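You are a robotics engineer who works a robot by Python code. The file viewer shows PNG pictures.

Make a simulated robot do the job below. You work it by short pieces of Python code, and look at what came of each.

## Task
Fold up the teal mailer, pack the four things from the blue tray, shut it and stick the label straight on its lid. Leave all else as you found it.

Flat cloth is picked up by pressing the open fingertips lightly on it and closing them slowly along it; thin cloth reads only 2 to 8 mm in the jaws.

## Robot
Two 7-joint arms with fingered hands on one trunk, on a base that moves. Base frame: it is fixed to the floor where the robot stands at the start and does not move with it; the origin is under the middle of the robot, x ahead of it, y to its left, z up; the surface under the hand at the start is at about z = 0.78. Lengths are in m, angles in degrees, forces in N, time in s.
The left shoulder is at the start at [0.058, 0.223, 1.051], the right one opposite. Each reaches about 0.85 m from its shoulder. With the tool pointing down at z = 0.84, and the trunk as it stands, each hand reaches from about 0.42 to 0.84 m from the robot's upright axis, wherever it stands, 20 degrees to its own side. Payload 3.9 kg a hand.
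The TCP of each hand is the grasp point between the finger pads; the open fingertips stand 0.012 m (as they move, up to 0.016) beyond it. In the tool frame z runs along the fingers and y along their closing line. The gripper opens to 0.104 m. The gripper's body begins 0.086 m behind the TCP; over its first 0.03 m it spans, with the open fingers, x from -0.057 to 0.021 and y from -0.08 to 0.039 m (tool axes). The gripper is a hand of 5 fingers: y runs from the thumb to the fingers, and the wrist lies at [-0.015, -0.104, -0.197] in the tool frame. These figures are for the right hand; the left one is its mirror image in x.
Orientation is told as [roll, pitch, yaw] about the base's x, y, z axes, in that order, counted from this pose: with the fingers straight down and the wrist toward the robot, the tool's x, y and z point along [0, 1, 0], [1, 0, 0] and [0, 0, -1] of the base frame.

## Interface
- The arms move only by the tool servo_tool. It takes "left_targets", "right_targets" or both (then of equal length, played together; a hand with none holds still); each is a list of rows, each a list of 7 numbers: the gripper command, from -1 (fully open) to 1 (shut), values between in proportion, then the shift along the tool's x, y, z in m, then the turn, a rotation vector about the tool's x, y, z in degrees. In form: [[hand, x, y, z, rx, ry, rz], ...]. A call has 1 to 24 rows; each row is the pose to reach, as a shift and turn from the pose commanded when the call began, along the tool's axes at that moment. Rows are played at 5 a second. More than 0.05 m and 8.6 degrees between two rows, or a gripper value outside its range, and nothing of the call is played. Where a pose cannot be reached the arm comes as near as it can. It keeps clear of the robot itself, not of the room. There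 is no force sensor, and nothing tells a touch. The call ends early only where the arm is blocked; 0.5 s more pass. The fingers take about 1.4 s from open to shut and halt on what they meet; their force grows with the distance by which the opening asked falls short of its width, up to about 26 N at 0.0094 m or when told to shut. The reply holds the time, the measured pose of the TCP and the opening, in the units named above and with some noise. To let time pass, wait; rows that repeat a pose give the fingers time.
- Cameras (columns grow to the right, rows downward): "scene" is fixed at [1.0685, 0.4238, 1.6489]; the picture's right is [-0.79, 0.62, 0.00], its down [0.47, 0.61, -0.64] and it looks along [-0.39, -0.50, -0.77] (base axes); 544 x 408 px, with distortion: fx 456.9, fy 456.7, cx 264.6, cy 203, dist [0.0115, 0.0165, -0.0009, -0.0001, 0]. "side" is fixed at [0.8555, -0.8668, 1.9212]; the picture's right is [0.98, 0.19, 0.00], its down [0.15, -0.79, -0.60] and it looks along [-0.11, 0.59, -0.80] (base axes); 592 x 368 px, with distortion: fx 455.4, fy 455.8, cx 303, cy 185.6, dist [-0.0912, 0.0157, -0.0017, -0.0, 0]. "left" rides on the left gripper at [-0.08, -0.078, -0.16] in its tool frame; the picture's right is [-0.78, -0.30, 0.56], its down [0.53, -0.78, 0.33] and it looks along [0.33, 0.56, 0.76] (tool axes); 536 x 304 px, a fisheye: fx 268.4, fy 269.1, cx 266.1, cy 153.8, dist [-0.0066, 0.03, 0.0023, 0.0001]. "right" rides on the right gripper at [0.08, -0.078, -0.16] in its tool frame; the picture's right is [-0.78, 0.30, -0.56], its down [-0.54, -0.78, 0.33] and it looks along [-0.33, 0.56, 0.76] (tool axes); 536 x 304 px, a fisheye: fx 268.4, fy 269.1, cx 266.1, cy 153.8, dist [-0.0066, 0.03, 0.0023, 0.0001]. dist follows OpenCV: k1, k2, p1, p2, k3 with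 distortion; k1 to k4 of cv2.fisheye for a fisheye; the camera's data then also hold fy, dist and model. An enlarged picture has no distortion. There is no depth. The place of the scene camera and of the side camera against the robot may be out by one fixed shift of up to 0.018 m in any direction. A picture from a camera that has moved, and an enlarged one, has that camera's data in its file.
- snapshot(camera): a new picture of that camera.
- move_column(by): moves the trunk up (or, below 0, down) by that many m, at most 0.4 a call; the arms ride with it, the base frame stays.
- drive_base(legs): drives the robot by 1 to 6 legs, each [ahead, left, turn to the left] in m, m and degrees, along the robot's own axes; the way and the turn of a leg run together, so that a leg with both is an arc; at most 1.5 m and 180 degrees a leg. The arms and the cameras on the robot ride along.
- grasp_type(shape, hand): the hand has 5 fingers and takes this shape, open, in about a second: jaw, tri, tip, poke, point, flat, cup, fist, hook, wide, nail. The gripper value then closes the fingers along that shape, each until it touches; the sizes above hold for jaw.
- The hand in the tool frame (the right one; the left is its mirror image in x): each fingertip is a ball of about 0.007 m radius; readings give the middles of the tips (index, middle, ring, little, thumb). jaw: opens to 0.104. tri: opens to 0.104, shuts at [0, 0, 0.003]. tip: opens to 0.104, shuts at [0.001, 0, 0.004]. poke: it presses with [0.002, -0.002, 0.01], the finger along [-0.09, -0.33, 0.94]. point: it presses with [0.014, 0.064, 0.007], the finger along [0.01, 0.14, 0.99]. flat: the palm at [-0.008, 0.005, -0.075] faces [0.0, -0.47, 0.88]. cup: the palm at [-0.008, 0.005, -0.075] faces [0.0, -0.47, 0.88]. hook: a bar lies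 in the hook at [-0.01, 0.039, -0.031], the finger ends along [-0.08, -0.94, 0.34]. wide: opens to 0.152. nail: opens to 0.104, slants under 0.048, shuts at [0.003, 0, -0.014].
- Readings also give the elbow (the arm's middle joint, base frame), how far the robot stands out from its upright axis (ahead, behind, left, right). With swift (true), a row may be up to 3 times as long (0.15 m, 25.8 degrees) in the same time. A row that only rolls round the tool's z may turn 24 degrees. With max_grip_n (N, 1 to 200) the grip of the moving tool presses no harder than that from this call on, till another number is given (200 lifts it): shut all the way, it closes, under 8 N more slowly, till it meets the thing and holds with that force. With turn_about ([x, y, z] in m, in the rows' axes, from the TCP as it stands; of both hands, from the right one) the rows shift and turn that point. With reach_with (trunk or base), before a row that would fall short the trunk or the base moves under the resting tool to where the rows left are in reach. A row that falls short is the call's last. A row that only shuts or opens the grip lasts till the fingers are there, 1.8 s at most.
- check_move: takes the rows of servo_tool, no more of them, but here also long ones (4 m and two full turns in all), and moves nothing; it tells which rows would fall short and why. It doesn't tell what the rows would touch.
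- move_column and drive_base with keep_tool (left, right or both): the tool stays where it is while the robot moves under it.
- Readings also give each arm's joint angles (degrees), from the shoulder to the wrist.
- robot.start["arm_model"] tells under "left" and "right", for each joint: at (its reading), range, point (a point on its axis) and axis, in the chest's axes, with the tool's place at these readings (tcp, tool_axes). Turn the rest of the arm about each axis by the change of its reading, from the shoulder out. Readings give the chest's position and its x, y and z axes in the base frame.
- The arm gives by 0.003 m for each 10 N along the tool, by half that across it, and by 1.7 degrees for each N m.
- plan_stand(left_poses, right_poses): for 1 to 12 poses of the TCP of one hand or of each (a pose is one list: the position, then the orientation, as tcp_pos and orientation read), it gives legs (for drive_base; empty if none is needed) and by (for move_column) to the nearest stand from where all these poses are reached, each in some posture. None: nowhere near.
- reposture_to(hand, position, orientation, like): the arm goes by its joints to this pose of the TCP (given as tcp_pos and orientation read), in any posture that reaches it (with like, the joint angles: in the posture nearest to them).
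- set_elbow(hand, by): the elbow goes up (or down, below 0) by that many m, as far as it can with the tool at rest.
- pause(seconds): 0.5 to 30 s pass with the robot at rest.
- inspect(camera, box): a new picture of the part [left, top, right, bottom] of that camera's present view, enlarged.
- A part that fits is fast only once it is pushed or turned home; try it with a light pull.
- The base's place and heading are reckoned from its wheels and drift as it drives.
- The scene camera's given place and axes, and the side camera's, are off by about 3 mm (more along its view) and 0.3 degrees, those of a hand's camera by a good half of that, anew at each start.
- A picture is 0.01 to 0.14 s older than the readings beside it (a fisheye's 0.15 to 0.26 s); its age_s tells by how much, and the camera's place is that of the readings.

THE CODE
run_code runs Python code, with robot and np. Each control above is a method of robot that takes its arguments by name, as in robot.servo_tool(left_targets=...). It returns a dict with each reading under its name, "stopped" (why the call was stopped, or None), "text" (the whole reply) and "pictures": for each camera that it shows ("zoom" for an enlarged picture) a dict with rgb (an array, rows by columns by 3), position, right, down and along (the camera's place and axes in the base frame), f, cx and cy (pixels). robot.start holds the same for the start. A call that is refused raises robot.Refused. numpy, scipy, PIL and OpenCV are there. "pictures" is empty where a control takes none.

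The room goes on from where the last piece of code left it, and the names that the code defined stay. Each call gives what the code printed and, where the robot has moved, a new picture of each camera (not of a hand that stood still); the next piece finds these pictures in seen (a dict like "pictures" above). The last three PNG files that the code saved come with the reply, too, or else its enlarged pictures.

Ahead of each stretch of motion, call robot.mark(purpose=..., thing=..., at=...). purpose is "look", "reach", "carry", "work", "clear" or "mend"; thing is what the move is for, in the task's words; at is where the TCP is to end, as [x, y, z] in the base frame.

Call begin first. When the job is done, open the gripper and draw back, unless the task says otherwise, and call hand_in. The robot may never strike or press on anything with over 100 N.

Request:
begin()

```text
The code runs in /workdir/runs/start0.
time: 0.0
left_tcp_pos: [0.4951, -0.0916, 0.9228]
left_orientation: [0.1, 0.1, -0.1]
left_width: 0.1036
left_shape: jaw
left_fingertips: [[-0.0062, 0.0586, 0.0025], [0.0115, 0.0595, 0.004], [0.0274, 0.0605, 0.0004], [0.0428, 0.0564, -0.0192], [0.0001, -0.0591, 0.0014]]
left_joint angles: [86.6, -1.3, -63.7, 96.2, 38.0, -112.3, 74.1]
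left_elbow: [0.3785, 0.2004, 0.9857]
right_tcp_pos: [0.4057, -0.4656, 0.9751]
right_orientation: [0.1, 0.1, 0.0]
right_width: 0.1035
right_shape: jaw
right_fingertips: [[0.006, 0.0573, 0.0027], [-0.011, 0.0594, 0.0032], [-0.028, 0.059, -0.0003], [-0.0424, 0.0567, -0.0187], [-0.0009, -0.0591, 0.002]]
right_joint angles: [32.8, 125.5, -26.1, 115.0, 114.3, -41.6, 9.7]
right_elbow: [0.0031, -0.4932, 1.2251]
trunk travel left (down, up): [-0.175, 0.216]
robot x, y, heading: [-0.0003, -0.0007, 0.2]
stands out: [0.572, 0.424, 0.282, 0.567]
chest position: [0.0192, -0.0034, 1.0554]
chest axes: [[0.9859, 0.0004, -0.1676], [0.0, 1.0, 0.0024], [0.1676, -0.0023, 0.9858]]
at 0 s; pictures: scene, right, left, side
```

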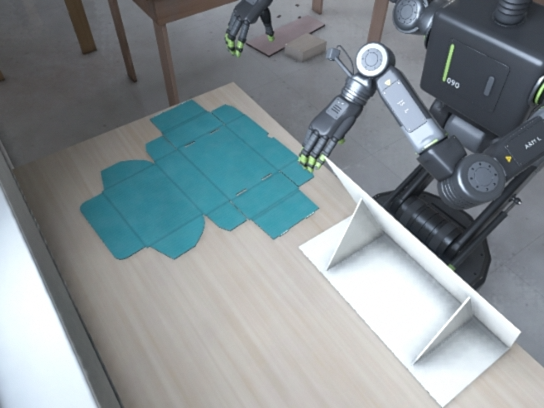

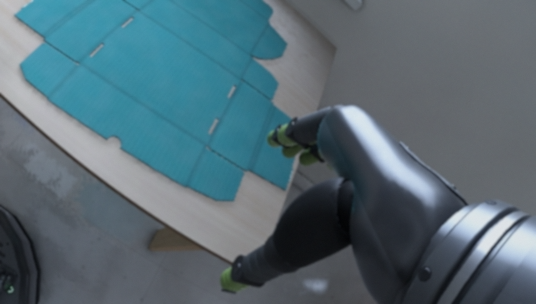

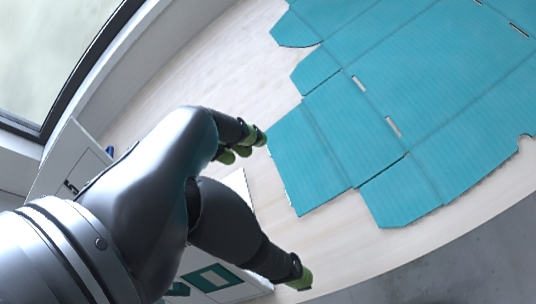

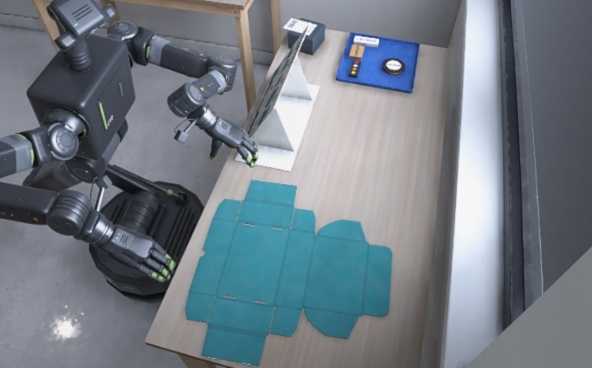

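```python
import json, numpy as np
from PIL import Image
print(robot.start.keys())
print(robot.start['text'])
print(json.dumps(robot.start['arm_model'], default=lambda x: np.asarray(x).tolist()))
for k,v in robot.start['pictures'].items():
    print(k, {a:b for a,b in v.items() if a!='rgb'})
r=robot.inspect(camera='side', box=[170,170,410,368]); z1=r['pictures']['zoom']; print({a:b for a,b in z1.items() if a!='rgb'}, z1['rgb'].shape)
r=robot.inspect(camera='side', box=[270,5,430,105]); z2=r['pictures']['zoom']
r=robot.inspect(camera='scene', box=[70,85,330,275]); z3=r['pictures']['zoom']
```

```text
dict_keys(['stopped', 'text', 'time', 'left_tcp_pos', 'left_orientation', 'left_width', 'left_shape', 'left_fingertips', 'left_joint angles', 'left_elbow', 'right_tcp_pos', 'right_orientation', 'right_width', 'right_shape', 'right_fingertips', 'right_joint angles', 'right_elbow', 'trunk travel left (down, up)', 'robot x, y, heading', 'stands out', 'chest position', 'chest axes', 'pictures', 'arm_model'])
time: 0.0
left_tcp_pos: [0.4951, -0.0916, 0.9228]
left_orientation: [0.1, 0.1, -0.1]
left_width: 0.1036
left_shape: jaw
left_fingertips: [[-0.0062, 0.0586, 0.0025], [0.0115, 0.0595, 0.004], [0.0274, 0.0605, 0.0004], [0.0428, 0.0564, -0.0192], [0.0001, -0.0591, 0.0014]]
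left_joint angles: [86.6, -1.3, -63.7, 96.2, 38.0, -112.3, 74.1]
left_elbow: [0.3785, 0.2004, 0.9857]
right_tcp_pos: [0.4057, -0.4656, 0.9751]
right_orientation: [0.1, 0.1, 0.0]
right_width: 0.1035
right_shape: jaw
right_fingertips: [[0.006, 0.0573, 0.0027], [-0.011, 0.0594, 0.0032], [-0.028, 0.059, -0.0003], [-0.0424, 0.0567, -0.0187], [-0.0009, -0.0591, 0.002]]
right_joint angles: [32.8, 125.5, -26.1, 115.0, 114.3, -41.6, 9.7]
right_elbow: [0.0031, -0.4932, 1.2251]
trunk travel left (down, up): [-0.175, 0.216]
robot x, y, heading: [-0.0003, -0.0007, 0.2]
stands out: [0.572, 0.424, 0.282, 0.567]
chest position: [0.0192, -0.0034, 1.0554]
chest axes: [[0.9859, 0.0004, -0.1676], [0.0, 1.0, 0.0024], [0.1676, -0.0023, 0.9858]]
{"left": {"at": [86.59, -1.29, -63.74, 96.19, 37.99, -112.33, 74.08], "range": [[-66.0, 170.0], [-23.0, 147.0], [-147.0, 147.0], [2.0, 144.0], [-164.0, 164.0], [-115.0, 115.0], [-172.0, 172.0]], "point": [[0.0388, 0.156, 0.0001], [0.0388, 0.2256, -0.0001], [0.1369, 0.2233, -0.0058], [0.3659, 0.2001, -0.0103], [0.3759, 0.1118, 0.033], [0.3548, -0.0708, 0.1252], [0.3948, -0.0709, 0.0875]], "axis": [[-0.0004, -1.0, 0.0023], [0.0584, 0.0023, 0.9983], [-0.998, 0.023, 0.0583], [-0.0624, -0.4444, -0.8937], [0.1024, 0.8878, -0.4486], [-0.6603, -0.2767, -0.6982], [-0.7271, 0.0028, 0.6865]], "slides": [false, false, false, false, false, false, false], "tcp": [0.4908, -0.0865, -0.0517], "tool_axes": [[0.0004, 1.0, -0.0037], [0.9859, 0.0002, 0.1676], [0.1676, -0.0037, -0.9859]]}, "right": {"at": [32.77, 125.53, -26.13, 115.02, 114.31, -41.56, 9.73], "range": [[-66.0, 170.0], [-23.0, 147.0], [-147.0, 147.0], [2.0, 144.0], [-164.0, 164.0], [-115.0, 115.0], [-172.0, 172.0]], "point": [[0.0387, -0.151, 0.0008], [0.0387, -0.2205, 0.001], [0.0077, -0.3004, 0.0492], [-0.0457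, -0.4918, 0.1653], [0.0527, -0.4979, 0.172], [0.2569, -0.475, 0.1641], [0.2969, -0.4751, 0.1264]], "axis": [[-0.0004, -1.0, 0.0023], [-0.8402, -0.0009, -0.5422], [-0.3155, -0.8125, 0.4902], [-0.0259, 0.5238, 0.8515], [0.993, 0.1117, -0.0385], [0.1157, -0.9852, 0.1261], [0.7271, -0.0024, -0.6865]], "slides": [false, false, false, false, false, false, false], "tcp": [0.3929, -0.4606, -0.0129], "tool_axes": [[0.0003, 1.0, -0.0032], [0.9859, 0.0003, 0.1676], [0.1676, -0.0033, -0.9859]]}}
scene {'position': array([1.0685, 0.4238, 1.6489]), 'right': array([-0.7881,  0.6155,  0.    ]), 'down': array([ 0.4745,  0.6075, -0.637 ]), 'along': array([-0.3921, -0.5021, -0.7709]), 'f': 456.9, 'cx': 264.6, 'cy': 203.0, 'fy': 456.7, 'dist': array([ 0.0115,  0.0165, -0.0009, -0.0001,  0.    ]), 'model': 'radial', 'age_s': 0.038}
right {'position': array([ 0.3274, -0.3854,  1.1351]), 'right': array([ 0.2972, -0.777 ,  0.555 ]), 'down': array([-0.7774, -0.5344, -0.3319]), 'along': array([ 0.5544, -0.3329, -0.7628]), 'f': 268.4, 'cx': 266.1, 'cy': 153.8, 'fy': 269.1, 'dist': array([-0.0066,  0.03  ,  0.0023,  0.0001]), 'model': 'fisheye', 'age_s': 0.194}
left {'position': array([ 0.4191, -0.1705,  1.0822]), 'right': array([-0.2967, -0.7751, -0.5578]), 'down': array([-0.7773,  0.5354, -0.3304]), 'along': array([ 0.5547,  0.3356, -0.7613]), 'f': 268.4, 'cx': 266.1, 'cy': 153.8, 'fy': 269.1, 'dist': array([-0.0066,  0.03  ,  0.0023,  0.0001]), 'model': 'fisheye', 'age_s': 0.23}
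side {'position': array([ 0.8555, -0.8668,  1.9212]), 'right': array([0.982 , 0.1888, 0.    ]), 'down': array([ 0.1511, -0.786 , -0.5994]), 'along': array([-0.1132,  0.5886, -0.8004]), 'f': 455.4, 'cx': 303.0, 'cy': 185.6, 'fy': 455.8, 'dist': array([-0.0912,  0.0157, -0.0017, -0.    ,  0.    ]), 'model': 'radial', 'age_s': 0.034}
{'position': array([ 0.8555, -0.8668,  1.9212]), 'right': array([0.982 , 0.1888, 0.    ]), 'down': array([ 0.1511, -0.786 , -0.5994]), 'along': array([-0.1132,  0.5886, -0.8004]), 'f': 839.4, 'cx': 320.8, 'cy': 28.7, 'age_s': 0.034} (373, 592, 3)
at 0 s; pictures: 002_zoom.png, 003_zoom.png, 004_zoom.png
```

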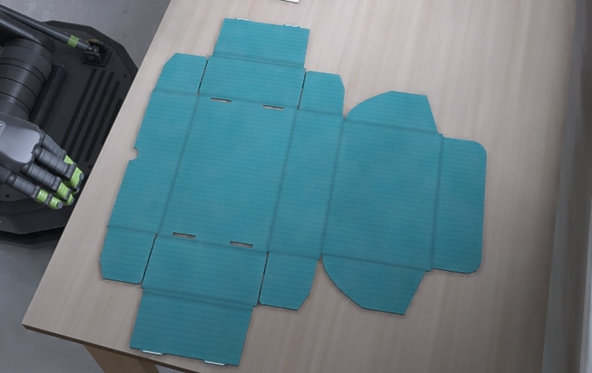

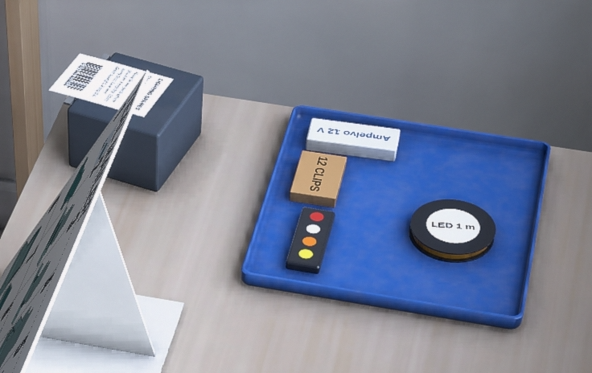

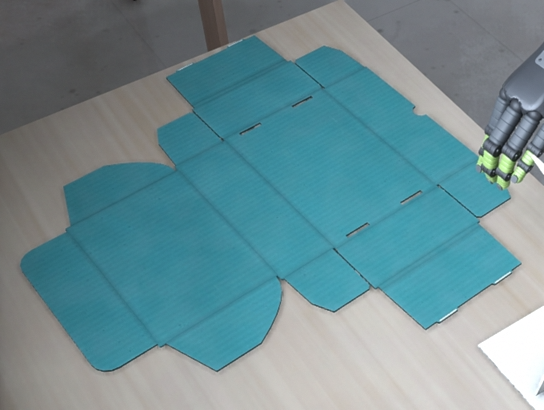

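```python
r=robot.inspect(camera='left', box=[120,200,300,304]); z1=r['pictures']['zoom']
r=robot.inspect(camera='side', box=[220,10,340,170]); z2=r['pictures']['zoom']
r=robot.inspect(camera='side', box=[270,5,340,60]); z3=r['pictures']['zoom']
```

```text
at 0 s; pictures: 005_zoom.png, 006_zoom.png, 007_zoom.png
```

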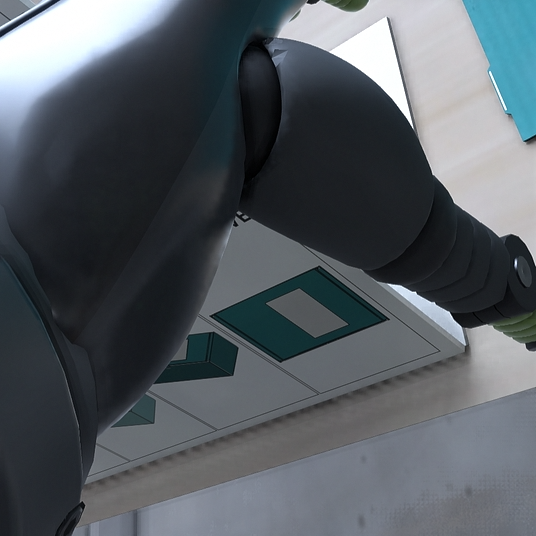

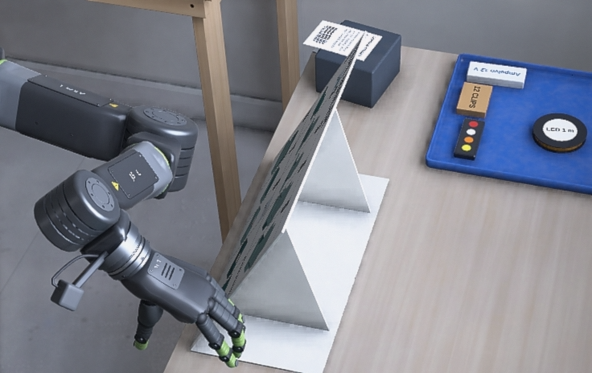

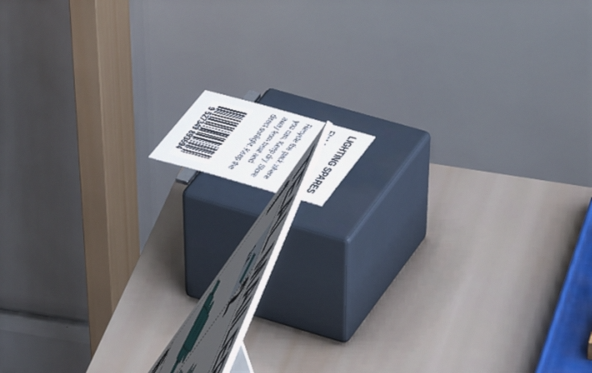

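```python
import cv2, numpy as np
from PIL import Image, ImageDraw
from scipy.spatial.transform import Rotation as Rot
np.set_printoptions(precision=4, suppress=True, linewidth=150)
def camR(c): 
    M=np.array([c['right'],c['down'],c['along']],float)
    u,s,vt=np.linalg.svd(M); return u@vt
def project(c,P):
    P=np.asarray(P,float); sh=P.shape[:-1]; Q=(P.reshape(-1,3)-np.asarray(c['position']))@camR(c).T
    fx=c['f']; fy=c.get('fy',fx); m=c.get('model'); d=c.get('dist')
    if m=='fisheye':
        r=np.hypot(Q[:,0],Q[:,1]); th=np.arctan2(r,Q[:,2])
        td=th*(1+d[0]*th**2+d[1]*th**4+d[2]*th**6+d[3]*th**8)
        s=td/np.maximum(r,1e-9); x=Q[:,0]*s; y=Q[:,1]*s
    else:
        z=np.where(Q[:,2]>1e-3,Q[:,2],np.nan)
        x=Q[:,0]/z; y=Q[:,1]/z
        if d is not None:
            r2=x*x+y*y; k=1+d[0]*r2+d[1]*r2**2+d[4]*r2**3
            x,y=x*k+2*d[2]*x*y+d[3]*(r2+2*x*x), y*k+d[2]*(r2+2*y*y)+2*d[3]*x*y
    return np.stack([fx*x+c['cx'],fy*y+c['cy']],-1).reshape(*sh,2)
def ray(c,px):
    fx=c['f']; fy=c.get('fy',fx); m=c.get('model'); d=c.get('dist')
    K=np.array([[fx,0,c['cx']],[0,fy,c['cy']],[0,0,1.]])
    p=np.array(px,float).reshape(1,1,2)
    if m=='fisheye':
        x=(px[0]-c['cx'])/fx; y=(px[1]-c['cy'])/fy; td=np.hypot(x,y); th=td
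        for i in range(20): th=td/(1+d[0]*th**2+d[1]*th**4+d[2]*th**6+d[3]*th**8)
        v=np.array([x/max(td,1e-9)*np.sin(th),y/max(td,1e-9)*np.sin(th),np.cos(th)])
    else:
        u=cv2.undistortPoints(p,K,None if d is None else np.array(d,float)).ravel(); v=np.array([u[0],u[1],1.])
    v=camR(c).T@v; return np.asarray(c['position'],float),v/np.linalg.norm(v)
def onz(c,px,z):
    o,v=ray(c,px); return o+v*(z-o[2])/v[2]
def tri(*obs):
    A=np.zeros((3,3));b=np.zeros(3);rs=[]
    for c,px in obs:
        o,v=ray(c,px); M=np.eye(3)-np.outer(v,v); A+=M;b+=M@o;rs.append((o,M))
    P=np.linalg.solve(A,b); return P,[round(float(np.linalg.norm(M@(P-o))),4) for o,M in rs]
def ortho(c,z,xr,yr,res=0.001,grid=0.05):
    # picture: up = +x, left = +y
    xs=np.arange(xr[1],xr[0],-res); ys=np.arange(yr[1],yr[0],-res)
    Y,X=np.meshgrid(ys,xs); P=np.stack([X,Y,np.full_like(X,z)],-1)
    uv=np.nan_to_num(project(c,P),nan=-1).astype(np.float32)
    im=cv2.remap(np.asarray(c['rgb']),uv[...,0],uv[...,1],cv2.INTER_CUBIC)
    if grid:
        for x in np.arange(np.ceil(xr[0]/grid)*grid,xr[1],grid):
            r=int(round((xr[1]-x)/res)); cv2.line(im,(0,r),(8,r),(255,0,0),1); cv2.putText(im,f'{x:.2f}',(10,r+4),0,0.35,(255,0,0),1)
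        for y in np.arange(np.ceil(yr[0]/grid)*grid,yr[1],grid):
            r=int(round((yr[1]-y)/res)); cv2.line(im,(r,0),(r,8),(255,0,0),1); cv2.putText(im,f'{y:.2f}',(r-14,20),0,0.35,(255,0,0),1)
    return im
def save(im,name): Image.fromarray(np.asarray(im)).save(name)
S0=robot.start['pictures']
zside=robot.inspect(camera='side', box=[170,170,410,368])['pictures']['zoom']
zscene=robot.inspect(camera='scene', box=[70,85,330,275])['pictures']['zoom']
a=ortho(zside,0.78,(0.35,0.92),(-0.66,0.0)); b=ortho(zscene,0.78,(0.35,0.92),(-0.66,0.0))
c=ortho(S0['left'],0.78,(0.35,0.92),(-0.66,0.0)); d=ortho(S0['right'],0.78,(0.35,0.92),(-0.66,0.0))
save(np.hstack([a,b]),'o1.png'); save(np.hstack([c,d]),'o2.png')
```

```text
at 0 s; pictures: o1.png, o2.png
```

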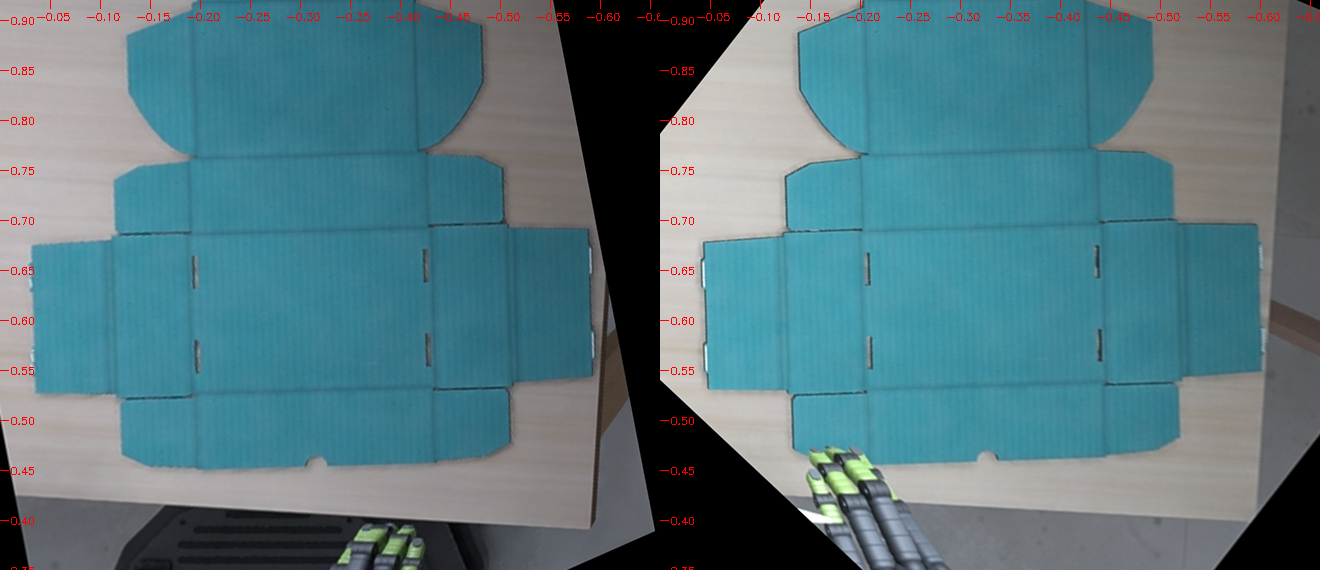

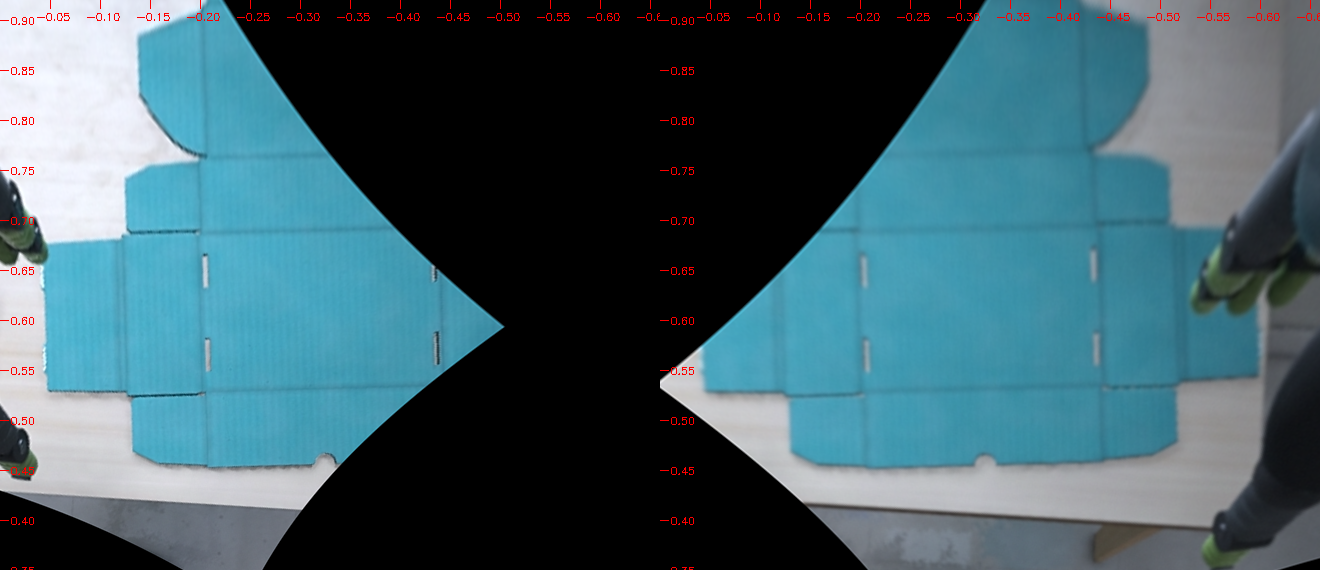

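```python
def zoom(cam,box):
    return robot.inspect(camera=cam, box=[int(b) for b in box])['pictures']['zoom']
def zoom_at(cam,c,P,half=40):
    uv=project(c,np.array(P)); H,W=c['rgb'].shape[:2]
    l=int(np.clip(uv[0]-half,0,W-2*half)); t=int(np.clip(uv[1]-half,0,H-2*half))
    return zoom(cam,[l,t,l+2*half,t+2*half])
def mosaic(cam,c,z,xr,yr,res=0.0005,tile=0.12,half=55,grid=0.05):
    xs=np.arange(xr[1],xr[0],-res); ys=np.arange(yr[1],yr[0],-res)
    Y,X=np.meshgrid(ys,xs); P=np.stack([X,Y,np.full_like(X,z)],-1)
    out=np.zeros(X.shape+(3,),np.uint8); n=int(tile/res)
    H,W=c['rgb'].shape[:2]
    for i in range(0,X.shape[0],n):
        for j in range(0,X.shape[1],n):
            Q=P[i:i+n,j:j+n]; uv=project(c,Q)
            ok=(uv[...,0]>0)&(uv[...,0]<W-1)&(uv[...,1]>0)&(uv[...,1]<H-1)
            if ok.sum()<10: continue
            u=uv[ok]; lo=u.min(0); hi=u.max(0); mid=(lo+hi)/2; h=max((hi-lo).max()/2+6,30)
            box=[max(0,mid[0]-h),max(0,mid[1]-h),min(W,mid[0]+h),min(H,mid[1]+h)]
            zc=zoom(cam,box); uv=np.nan_to_num(project(zc,Q),nan=-1).astype(np.float32)
            out[i:i+n,j:j+n]=cv2.remap(zc['rgb'],uv[...,0],uv[...,1],cv2.INTER_CUBIC)
    im=out
    if grid:
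        for x in np.arange(np.ceil(xr[0]/grid)*grid,xr[1],grid):
            r=int(round((xr[1]-x)/res)); cv2.line(im,(0,r),(8,r),(255,0,0),1); cv2.putText(im,f'{x:.2f}',(10,r+4),0,0.4,(255,0,0),1)
        for y in np.arange(np.ceil(yr[0]/grid)*grid,yr[1],grid):
            r=int(round((yr[1]-y)/res)); cv2.line(im,(r,0),(r,8),(255,0,0),1); cv2.putText(im,f'{y:.2f}',(r-14,20),0,0.4,(255,0,0),1)
    return im
m1=mosaic('scene',S0['scene'],0.783,(0.42,1.02),(-0.63,-0.01)); save(m1,'m1.png')
m2=mosaic('left',S0['left'],0.783,(0.42,1.02),(-0.63,-0.01)); save(m2,'m2.png')
m3=mosaic('right',S0['right'],0.783,(0.42,1.02),(-0.63,-0.01)); save(m3,'m3.png')
```

```text
at 0 s; pictures: m1.png, m2.png, m3.png
```

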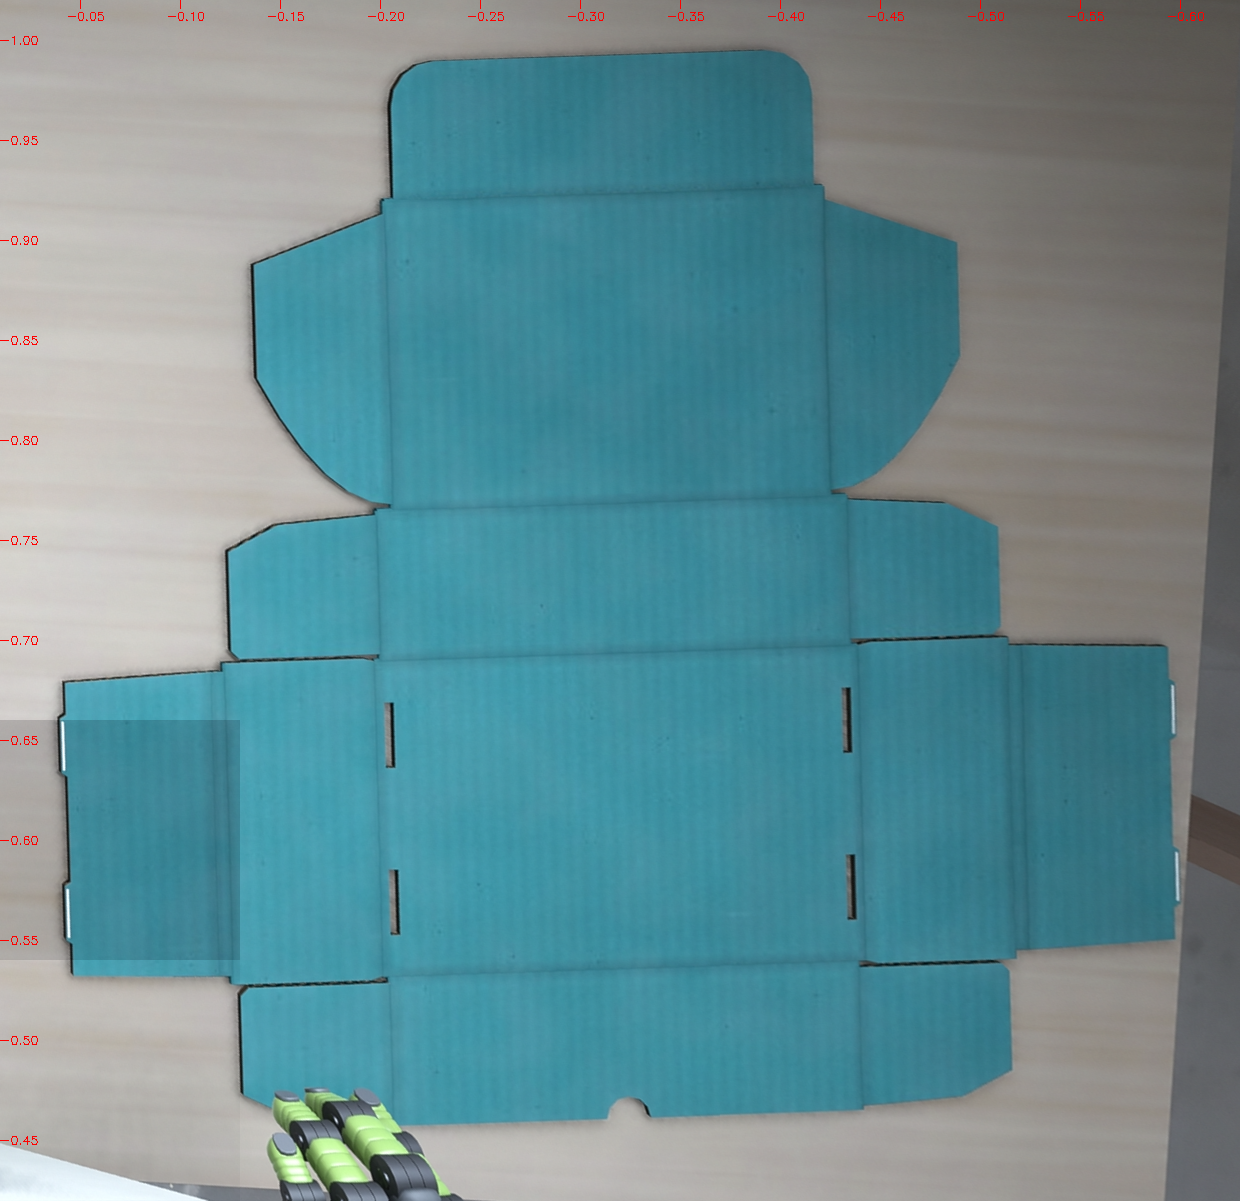

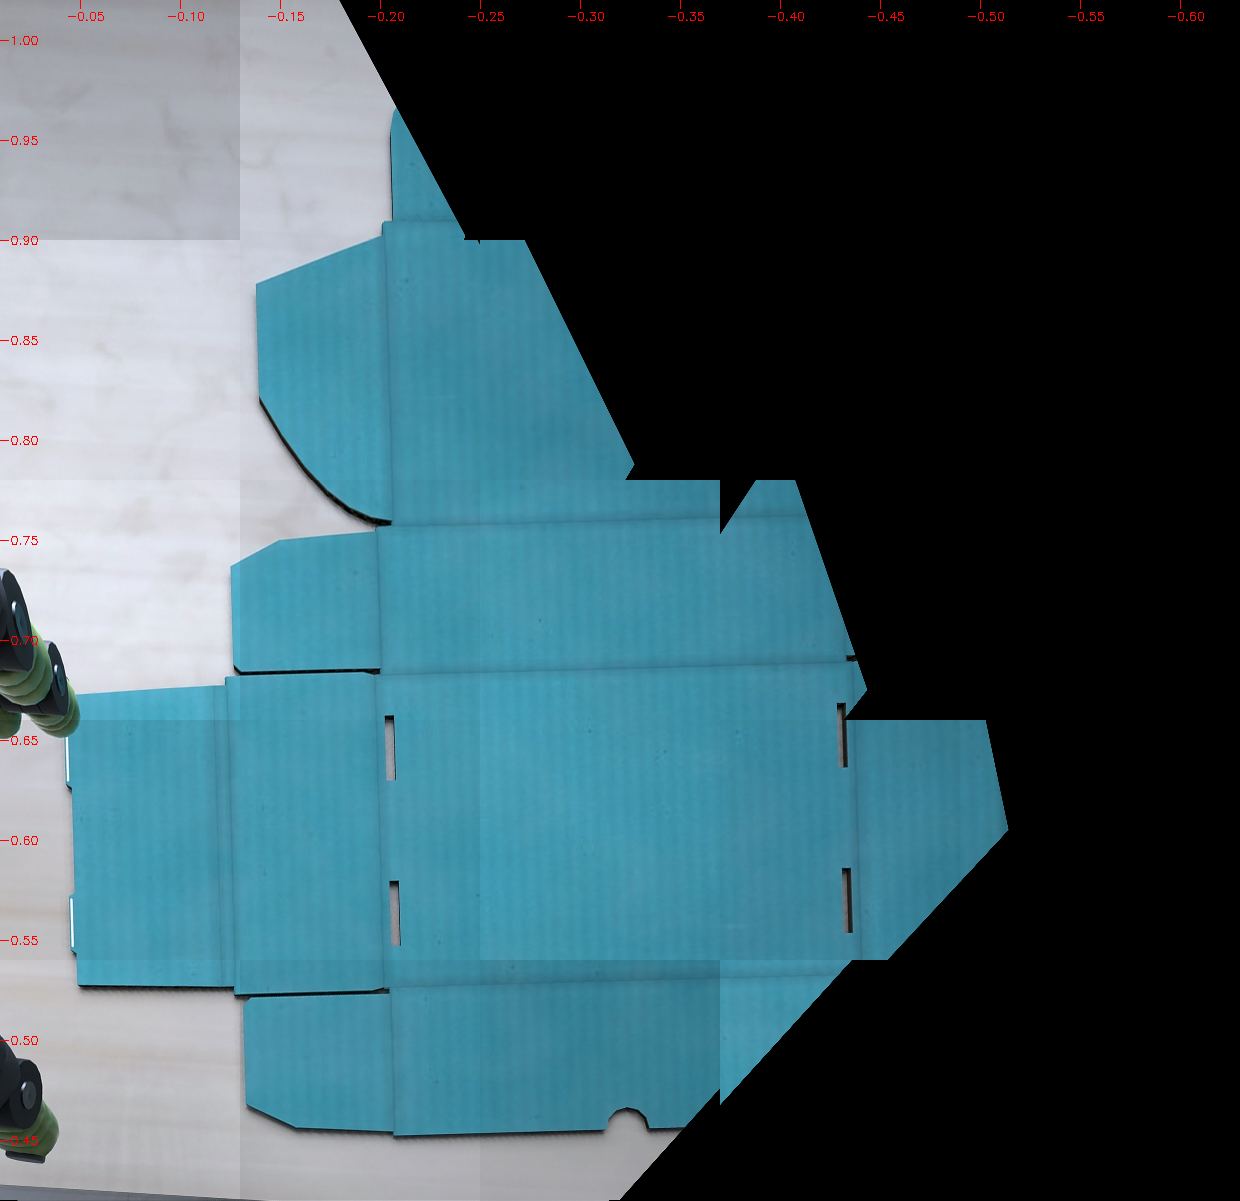

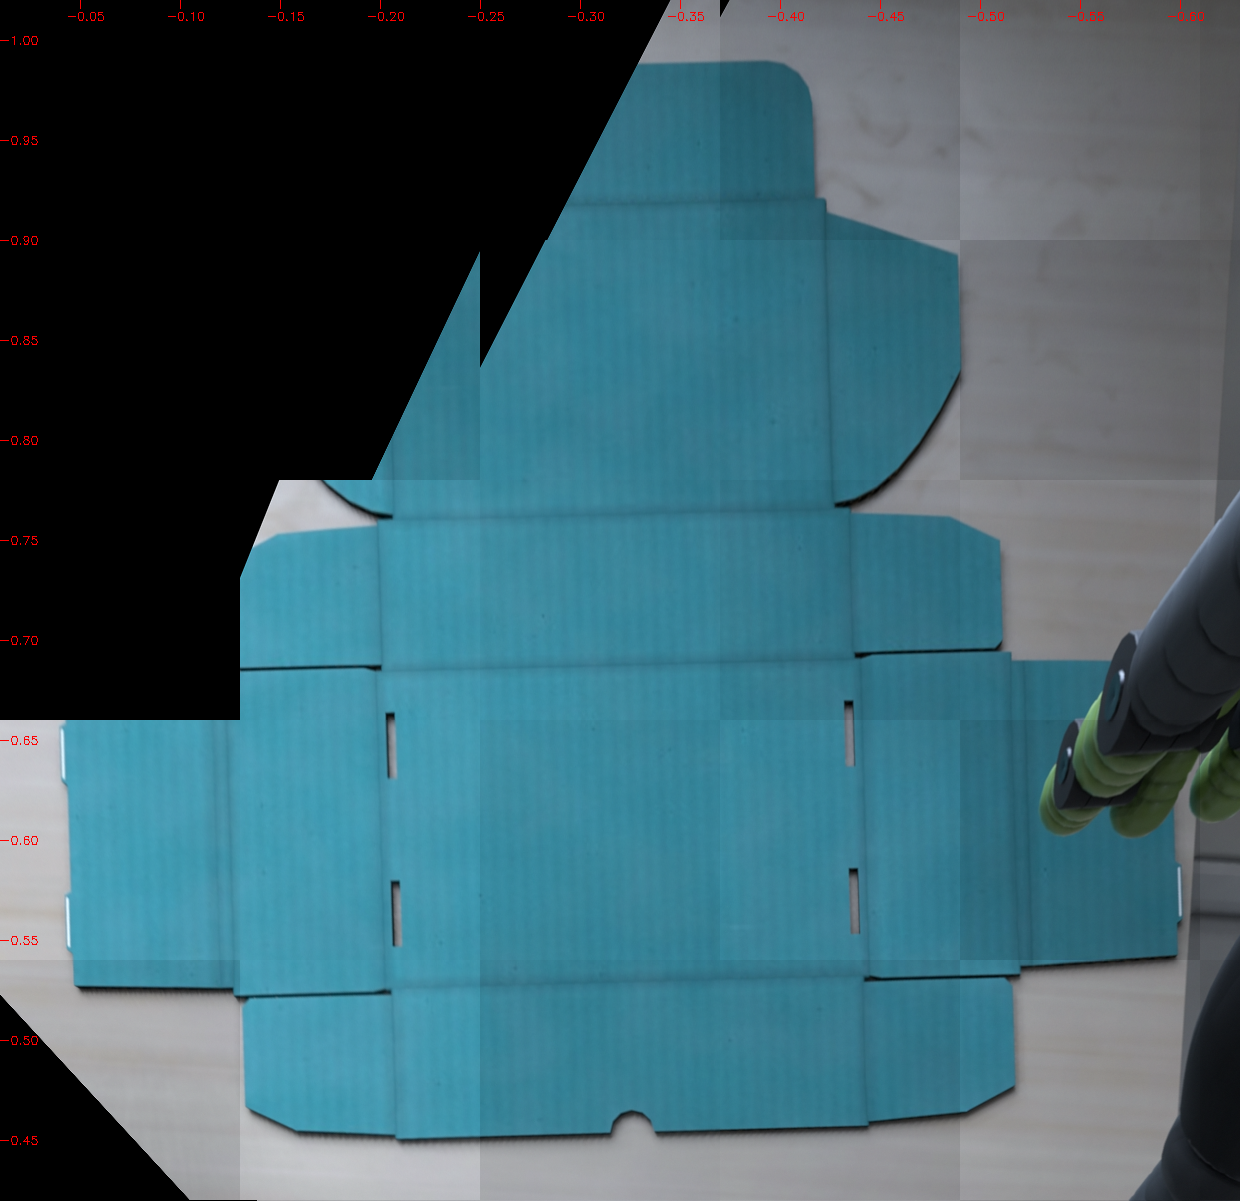

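```python
def mpx(px,xr=(0.42,1.02),yr=(-0.63,-0.01),res=0.0005,z=0.783): return np.array([xr[1]-px[1]*res, yr[1]-px[0]*res, z])
def ob(cam,px,C=None): 
    c=(C or S0)[cam]; return (c,project(c,mpx(px)))
feat={'slotLB':((390,735),(390.5,748),(391.5,745.5)),'slotLF':((395,902),(395,913.5),(396.5,913.5)),'slotRB':((847,720),(842,735.5),(849.5,734)),'slotRF':((851,887),(847,900.5),(854,901.5)),
 'notch':((628,1098),(627,1108),(632,1111)),'Linner_front':((73,974),(78,985),(75,985)),'Lspine_front':((232,984),(235,994),(235,994)),'LFear':((243,1094),(247,1104),(246,1106)),'frontL':((392,1126),(394,1134),(397,1138)),'backL':((375,510),(376,527),(378,521))}
for k,(a,b,c) in feat.items():
    print(k, tri(ob('left',b),ob('right',c)), tri(ob('scene',a),ob('left',b),ob('right',c)))
t=ortho(S0['side'],0.78,(0.3,1.15),(-0.7,1.0),res=0.0015,grid=0.1); save(t,'t.png')
t2=mosaic('side',S0['side'],0.79,(0.35,1.0),(0.35,0.95),res=0.0006,tile=0.2); save(t2,'t2.png')
```

```text
slotLB (array([ 0.6472, -0.2055,  0.7823]), [0.0005, 0.0005]) (array([ 0.6499, -0.2057,  0.7799]), [0.0018, 0.0013, 0.0014])
slotLF (array([ 0.5639, -0.2077,  0.7819]), [0.0001, 0.0001]) (array([ 0.5658, -0.2081,  0.7799]), [0.0021, 0.001, 0.0015])
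slotRB (array([ 0.6564, -0.4352,  0.7786]), [0.0005, 0.0005]) (array([ 0.6575, -0.4363,  0.7781]), [0.0016, 0.0012, 0.0009])
slotRF (array([ 0.5722, -0.4376,  0.7784]), [0.0001, 0.0001]) (array([ 0.5732, -0.4388,  0.7778]), [0.0016, 0.0008, 0.001])
notch (array([ 0.4663, -0.3254,  0.779 ]), [0.0003, 0.0003]) (array([ 0.4671, -0.3262,  0.7786]), [0.0018, 0.0005, 0.0013])
Linner_front (array([ 0.5263, -0.05  ,  0.7855]), [0.0003, 0.0003]) (array([ 0.5294, -0.0472,  0.7803]), [0.002, 0.001, 0.0019])
Lspine_front (array([ 0.523 , -0.1275,  0.783 ]), [0.0, 0.0]) (array([ 0.5248, -0.1269,  0.7802]), [0.0016, 0.0008, 0.0013])
LFear (array([ 0.4674, -0.1333,  0.7832]), [0.0006, 0.0006]) (array([ 0.469 , -0.1327,  0.78  ]), [0.0019, 0.0007, 0.0019])
frontL (array([ 0.4527, -0.2071,  0.7799]), [0.0007, 0.0007]) (array([ 0.4534, -0.2076,  0.7794]), [0.0015, 0.0002, 0.0014])
backL (array([ 0.7601, -0.1983,  0.7812]), [0.001, 0.001]) (array([ 0.763 , -0.1985,  0.7794]), [0.0016, 0.0016, 0.0013])
at 0 s; pictures: t.png, t2.png
```

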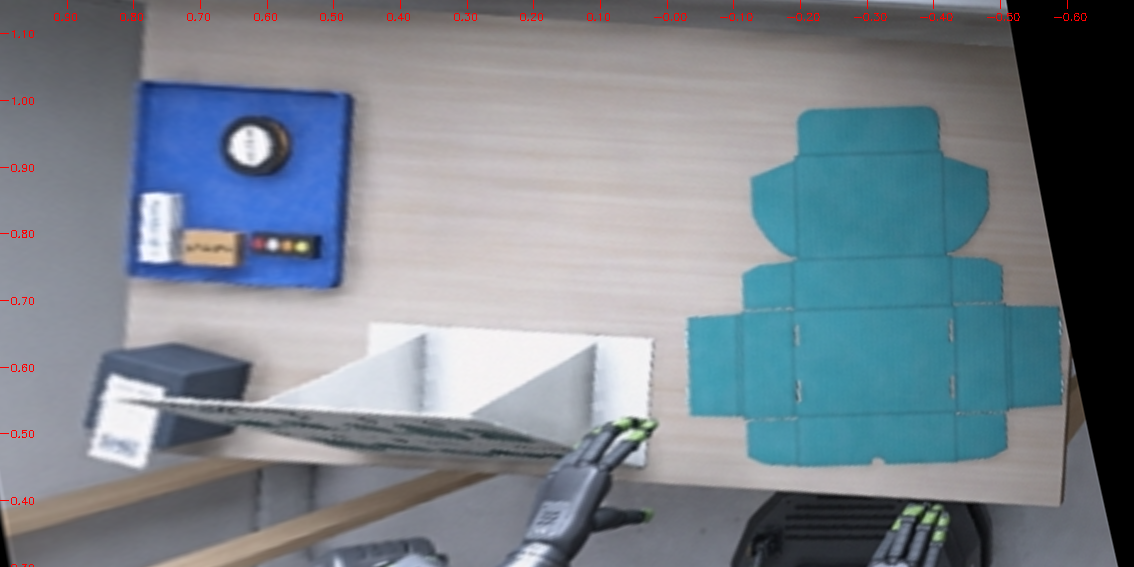

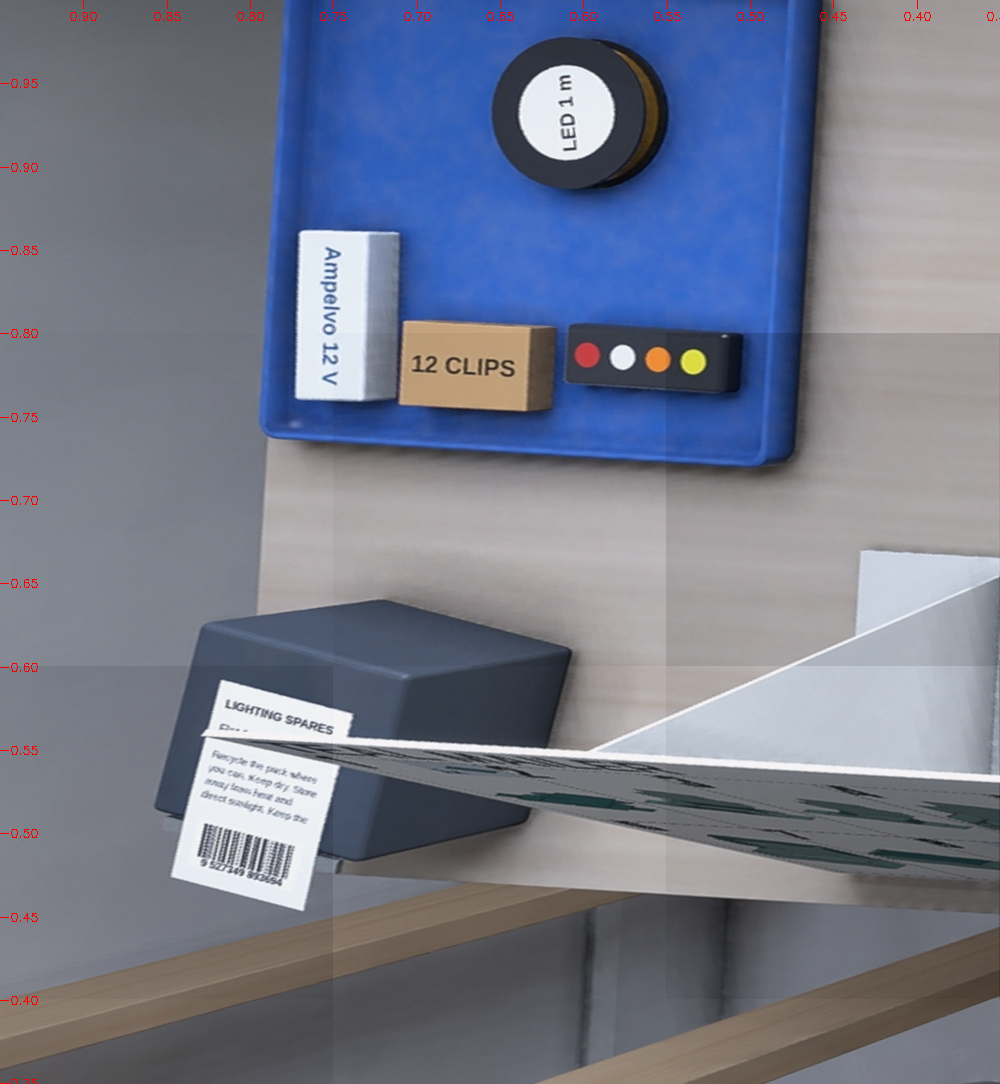

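```python
sc=S0['scene']; sd=S0['side']
A=zoom('scene',[290,140,400,280]); B=zoom('scene',[400,260,544,408]); C=zoom('side',[225,15,325,175])
save(np.hstack([cv2.resize(A['rgb'],(544,A['rgb'].shape[0]*544//A['rgb'].shape[1]))[:544],B['rgb'][:544]]) if False else A['rgb'],'a.png'); save(B['rgb'],'b.png'); save(C['rgb'],'c.png')
```

```text
at 0 s; pictures: a.png, b.png, c.png
```

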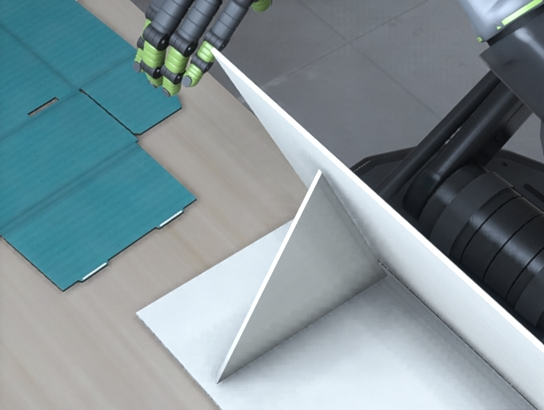

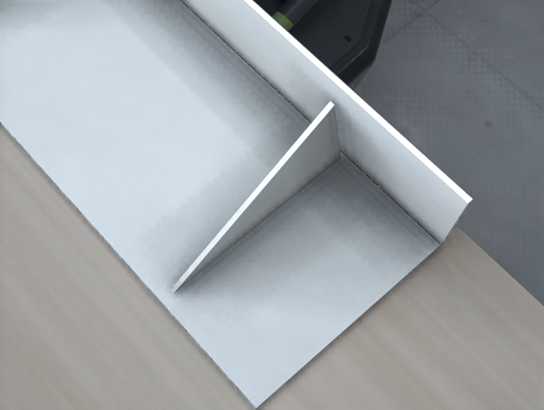

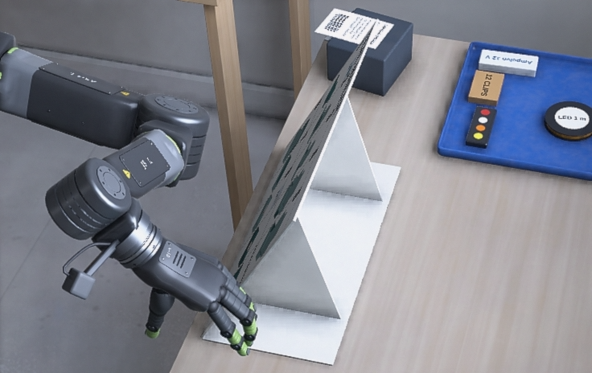

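```python
TL,e=tri((B,(471,200)),(C,(378,21))); print(TL,e)
BL=onz(B,(439,243),0.782); print(BL, onz(B,(256,408),0.782), onz(A,(137,314),0.782), onz(C,(203,338),0.782),onz(C,(333,365),0.782),onz(C,(401,167),0.782))
TR=onz(A,(212,48),TL[2]); print(TR)
def planewarp(cam,c,O,U,V,w,h,res=0.0005,tile=0.1):
    us=np.arange(0,w,res); vs=np.arange(0,h,res); UU,VV=np.meshgrid(us,vs); P=O+UU[...,None]*U+VV[...,None]*V
    out=np.zeros(UU.shape+(3,),np.uint8); n=int(tile/res); H,W=c['rgb'].shape[:2]
    for i in range(0,UU.shape[0],n):
        for j in range(0,UU.shape[1],n):
            Q=P[i:i+n,j:j+n]; uv=project(c,Q)
            ok=(uv[...,0]>0)&(uv[...,0]<W-1)&(uv[...,1]>0)&(uv[...,1]<H-1)
            if ok.sum()<10: continue
            u=uv[ok]; lo=u.min(0); hi=u.max(0); mid=(lo+hi)/2; hh=max((hi-lo).max()/2+6,25)
            zc=zoom(cam,[max(0,mid[0]-hh),max(0,mid[1]-hh),min(W,mid[0]+hh),min(H,mid[1]+hh)]); uv=np.nan_to_num(project(zc,Q),nan=-1).astype(np.float32)
            out[i:i+n,j:j+n]=cv2.remap(zc['rgb'],uv[...,0],uv[...,1],cv2.INTER_CUBIC)
    return out
U=(TR-TL)/np.linalg.norm(TR-TL); V=BL-TL; V-=U*(V@U); hh=np.linalg.norm(V); V/=hh; print(U,V,hh,np.linalg.norm(TR-TL))
N=np.cross(U,V); print(N)
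O=TL-0.03*U-0.03*V+np.array([-0.004,0,0])
save(planewarp('side',sd,O,U,V,0.5,hh+0.06,res=0.0006),'a.png'); save(planewarp('left',S0['left'],O,U,V,0.5,hh+0.06,res=0.0006),'b.png')
```

```text
[0.6301 0.4315 1.0516] [0.0004, 0.0004]
[0.4791 0.4392 0.782 ] [0.6697 0.4299 0.782 ] [0.6468 0.0107 0.782 ] [0.4539 0.0319 0.782 ] [0.645  0.0188 0.782 ] [0.6693 0.4426 0.782 ]
[0.6085 0.015  1.0516]
[-0.0517 -0.9987  0.    ] [-0.4885  0.0253 -0.8722] 0.309122782330497 0.41711619694200214
[ 0.871  -0.0451 -0.4891]
at 0 s; pictures: a.png, b.png
```

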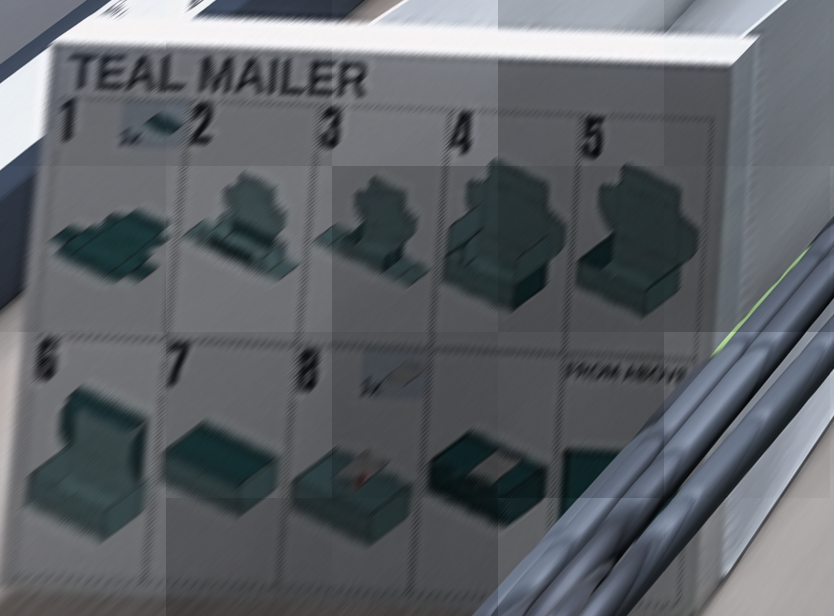

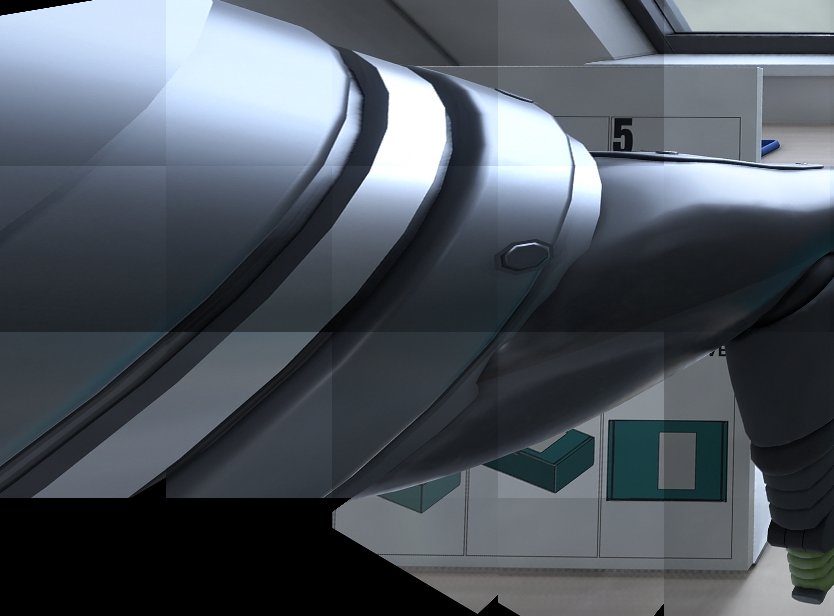

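```python
L=S0['left']; Rr=S0['right']
ims=[zoom_at('left',L,p,25)['rgb'] for p in [(0.46,-0.16,0.78),(0.53,-0.06,0.78),(0.77,-0.18,0.78)]]
ims2=[zoom_at('right',Rr,p,25)['rgb'] for p in [(0.46,-0.44,0.78),(0.545,-0.58,0.78),(0.78,-0.45,0.78)]]
print([i.shape for i in ims+ims2])
f=lambda i: cv2.resize(i,(500,500))
save(np.vstack([np.hstack([f(i) for i in ims]),np.hstack([f(i) for i in ims2])]),'a.png')
save(zoom('left',[170,100,330,300])['rgb'],'b.png')
save(zoom('side',[90,200,190,300])['rgb'],'c.png')
```

```text
[(536, 536, 3), (536, 536, 3), (536, 536, 3), (536, 536, 3), (536, 536, 3), (536, 536, 3)]
at 0 s; pictures: a.png, b.png, c.png
```

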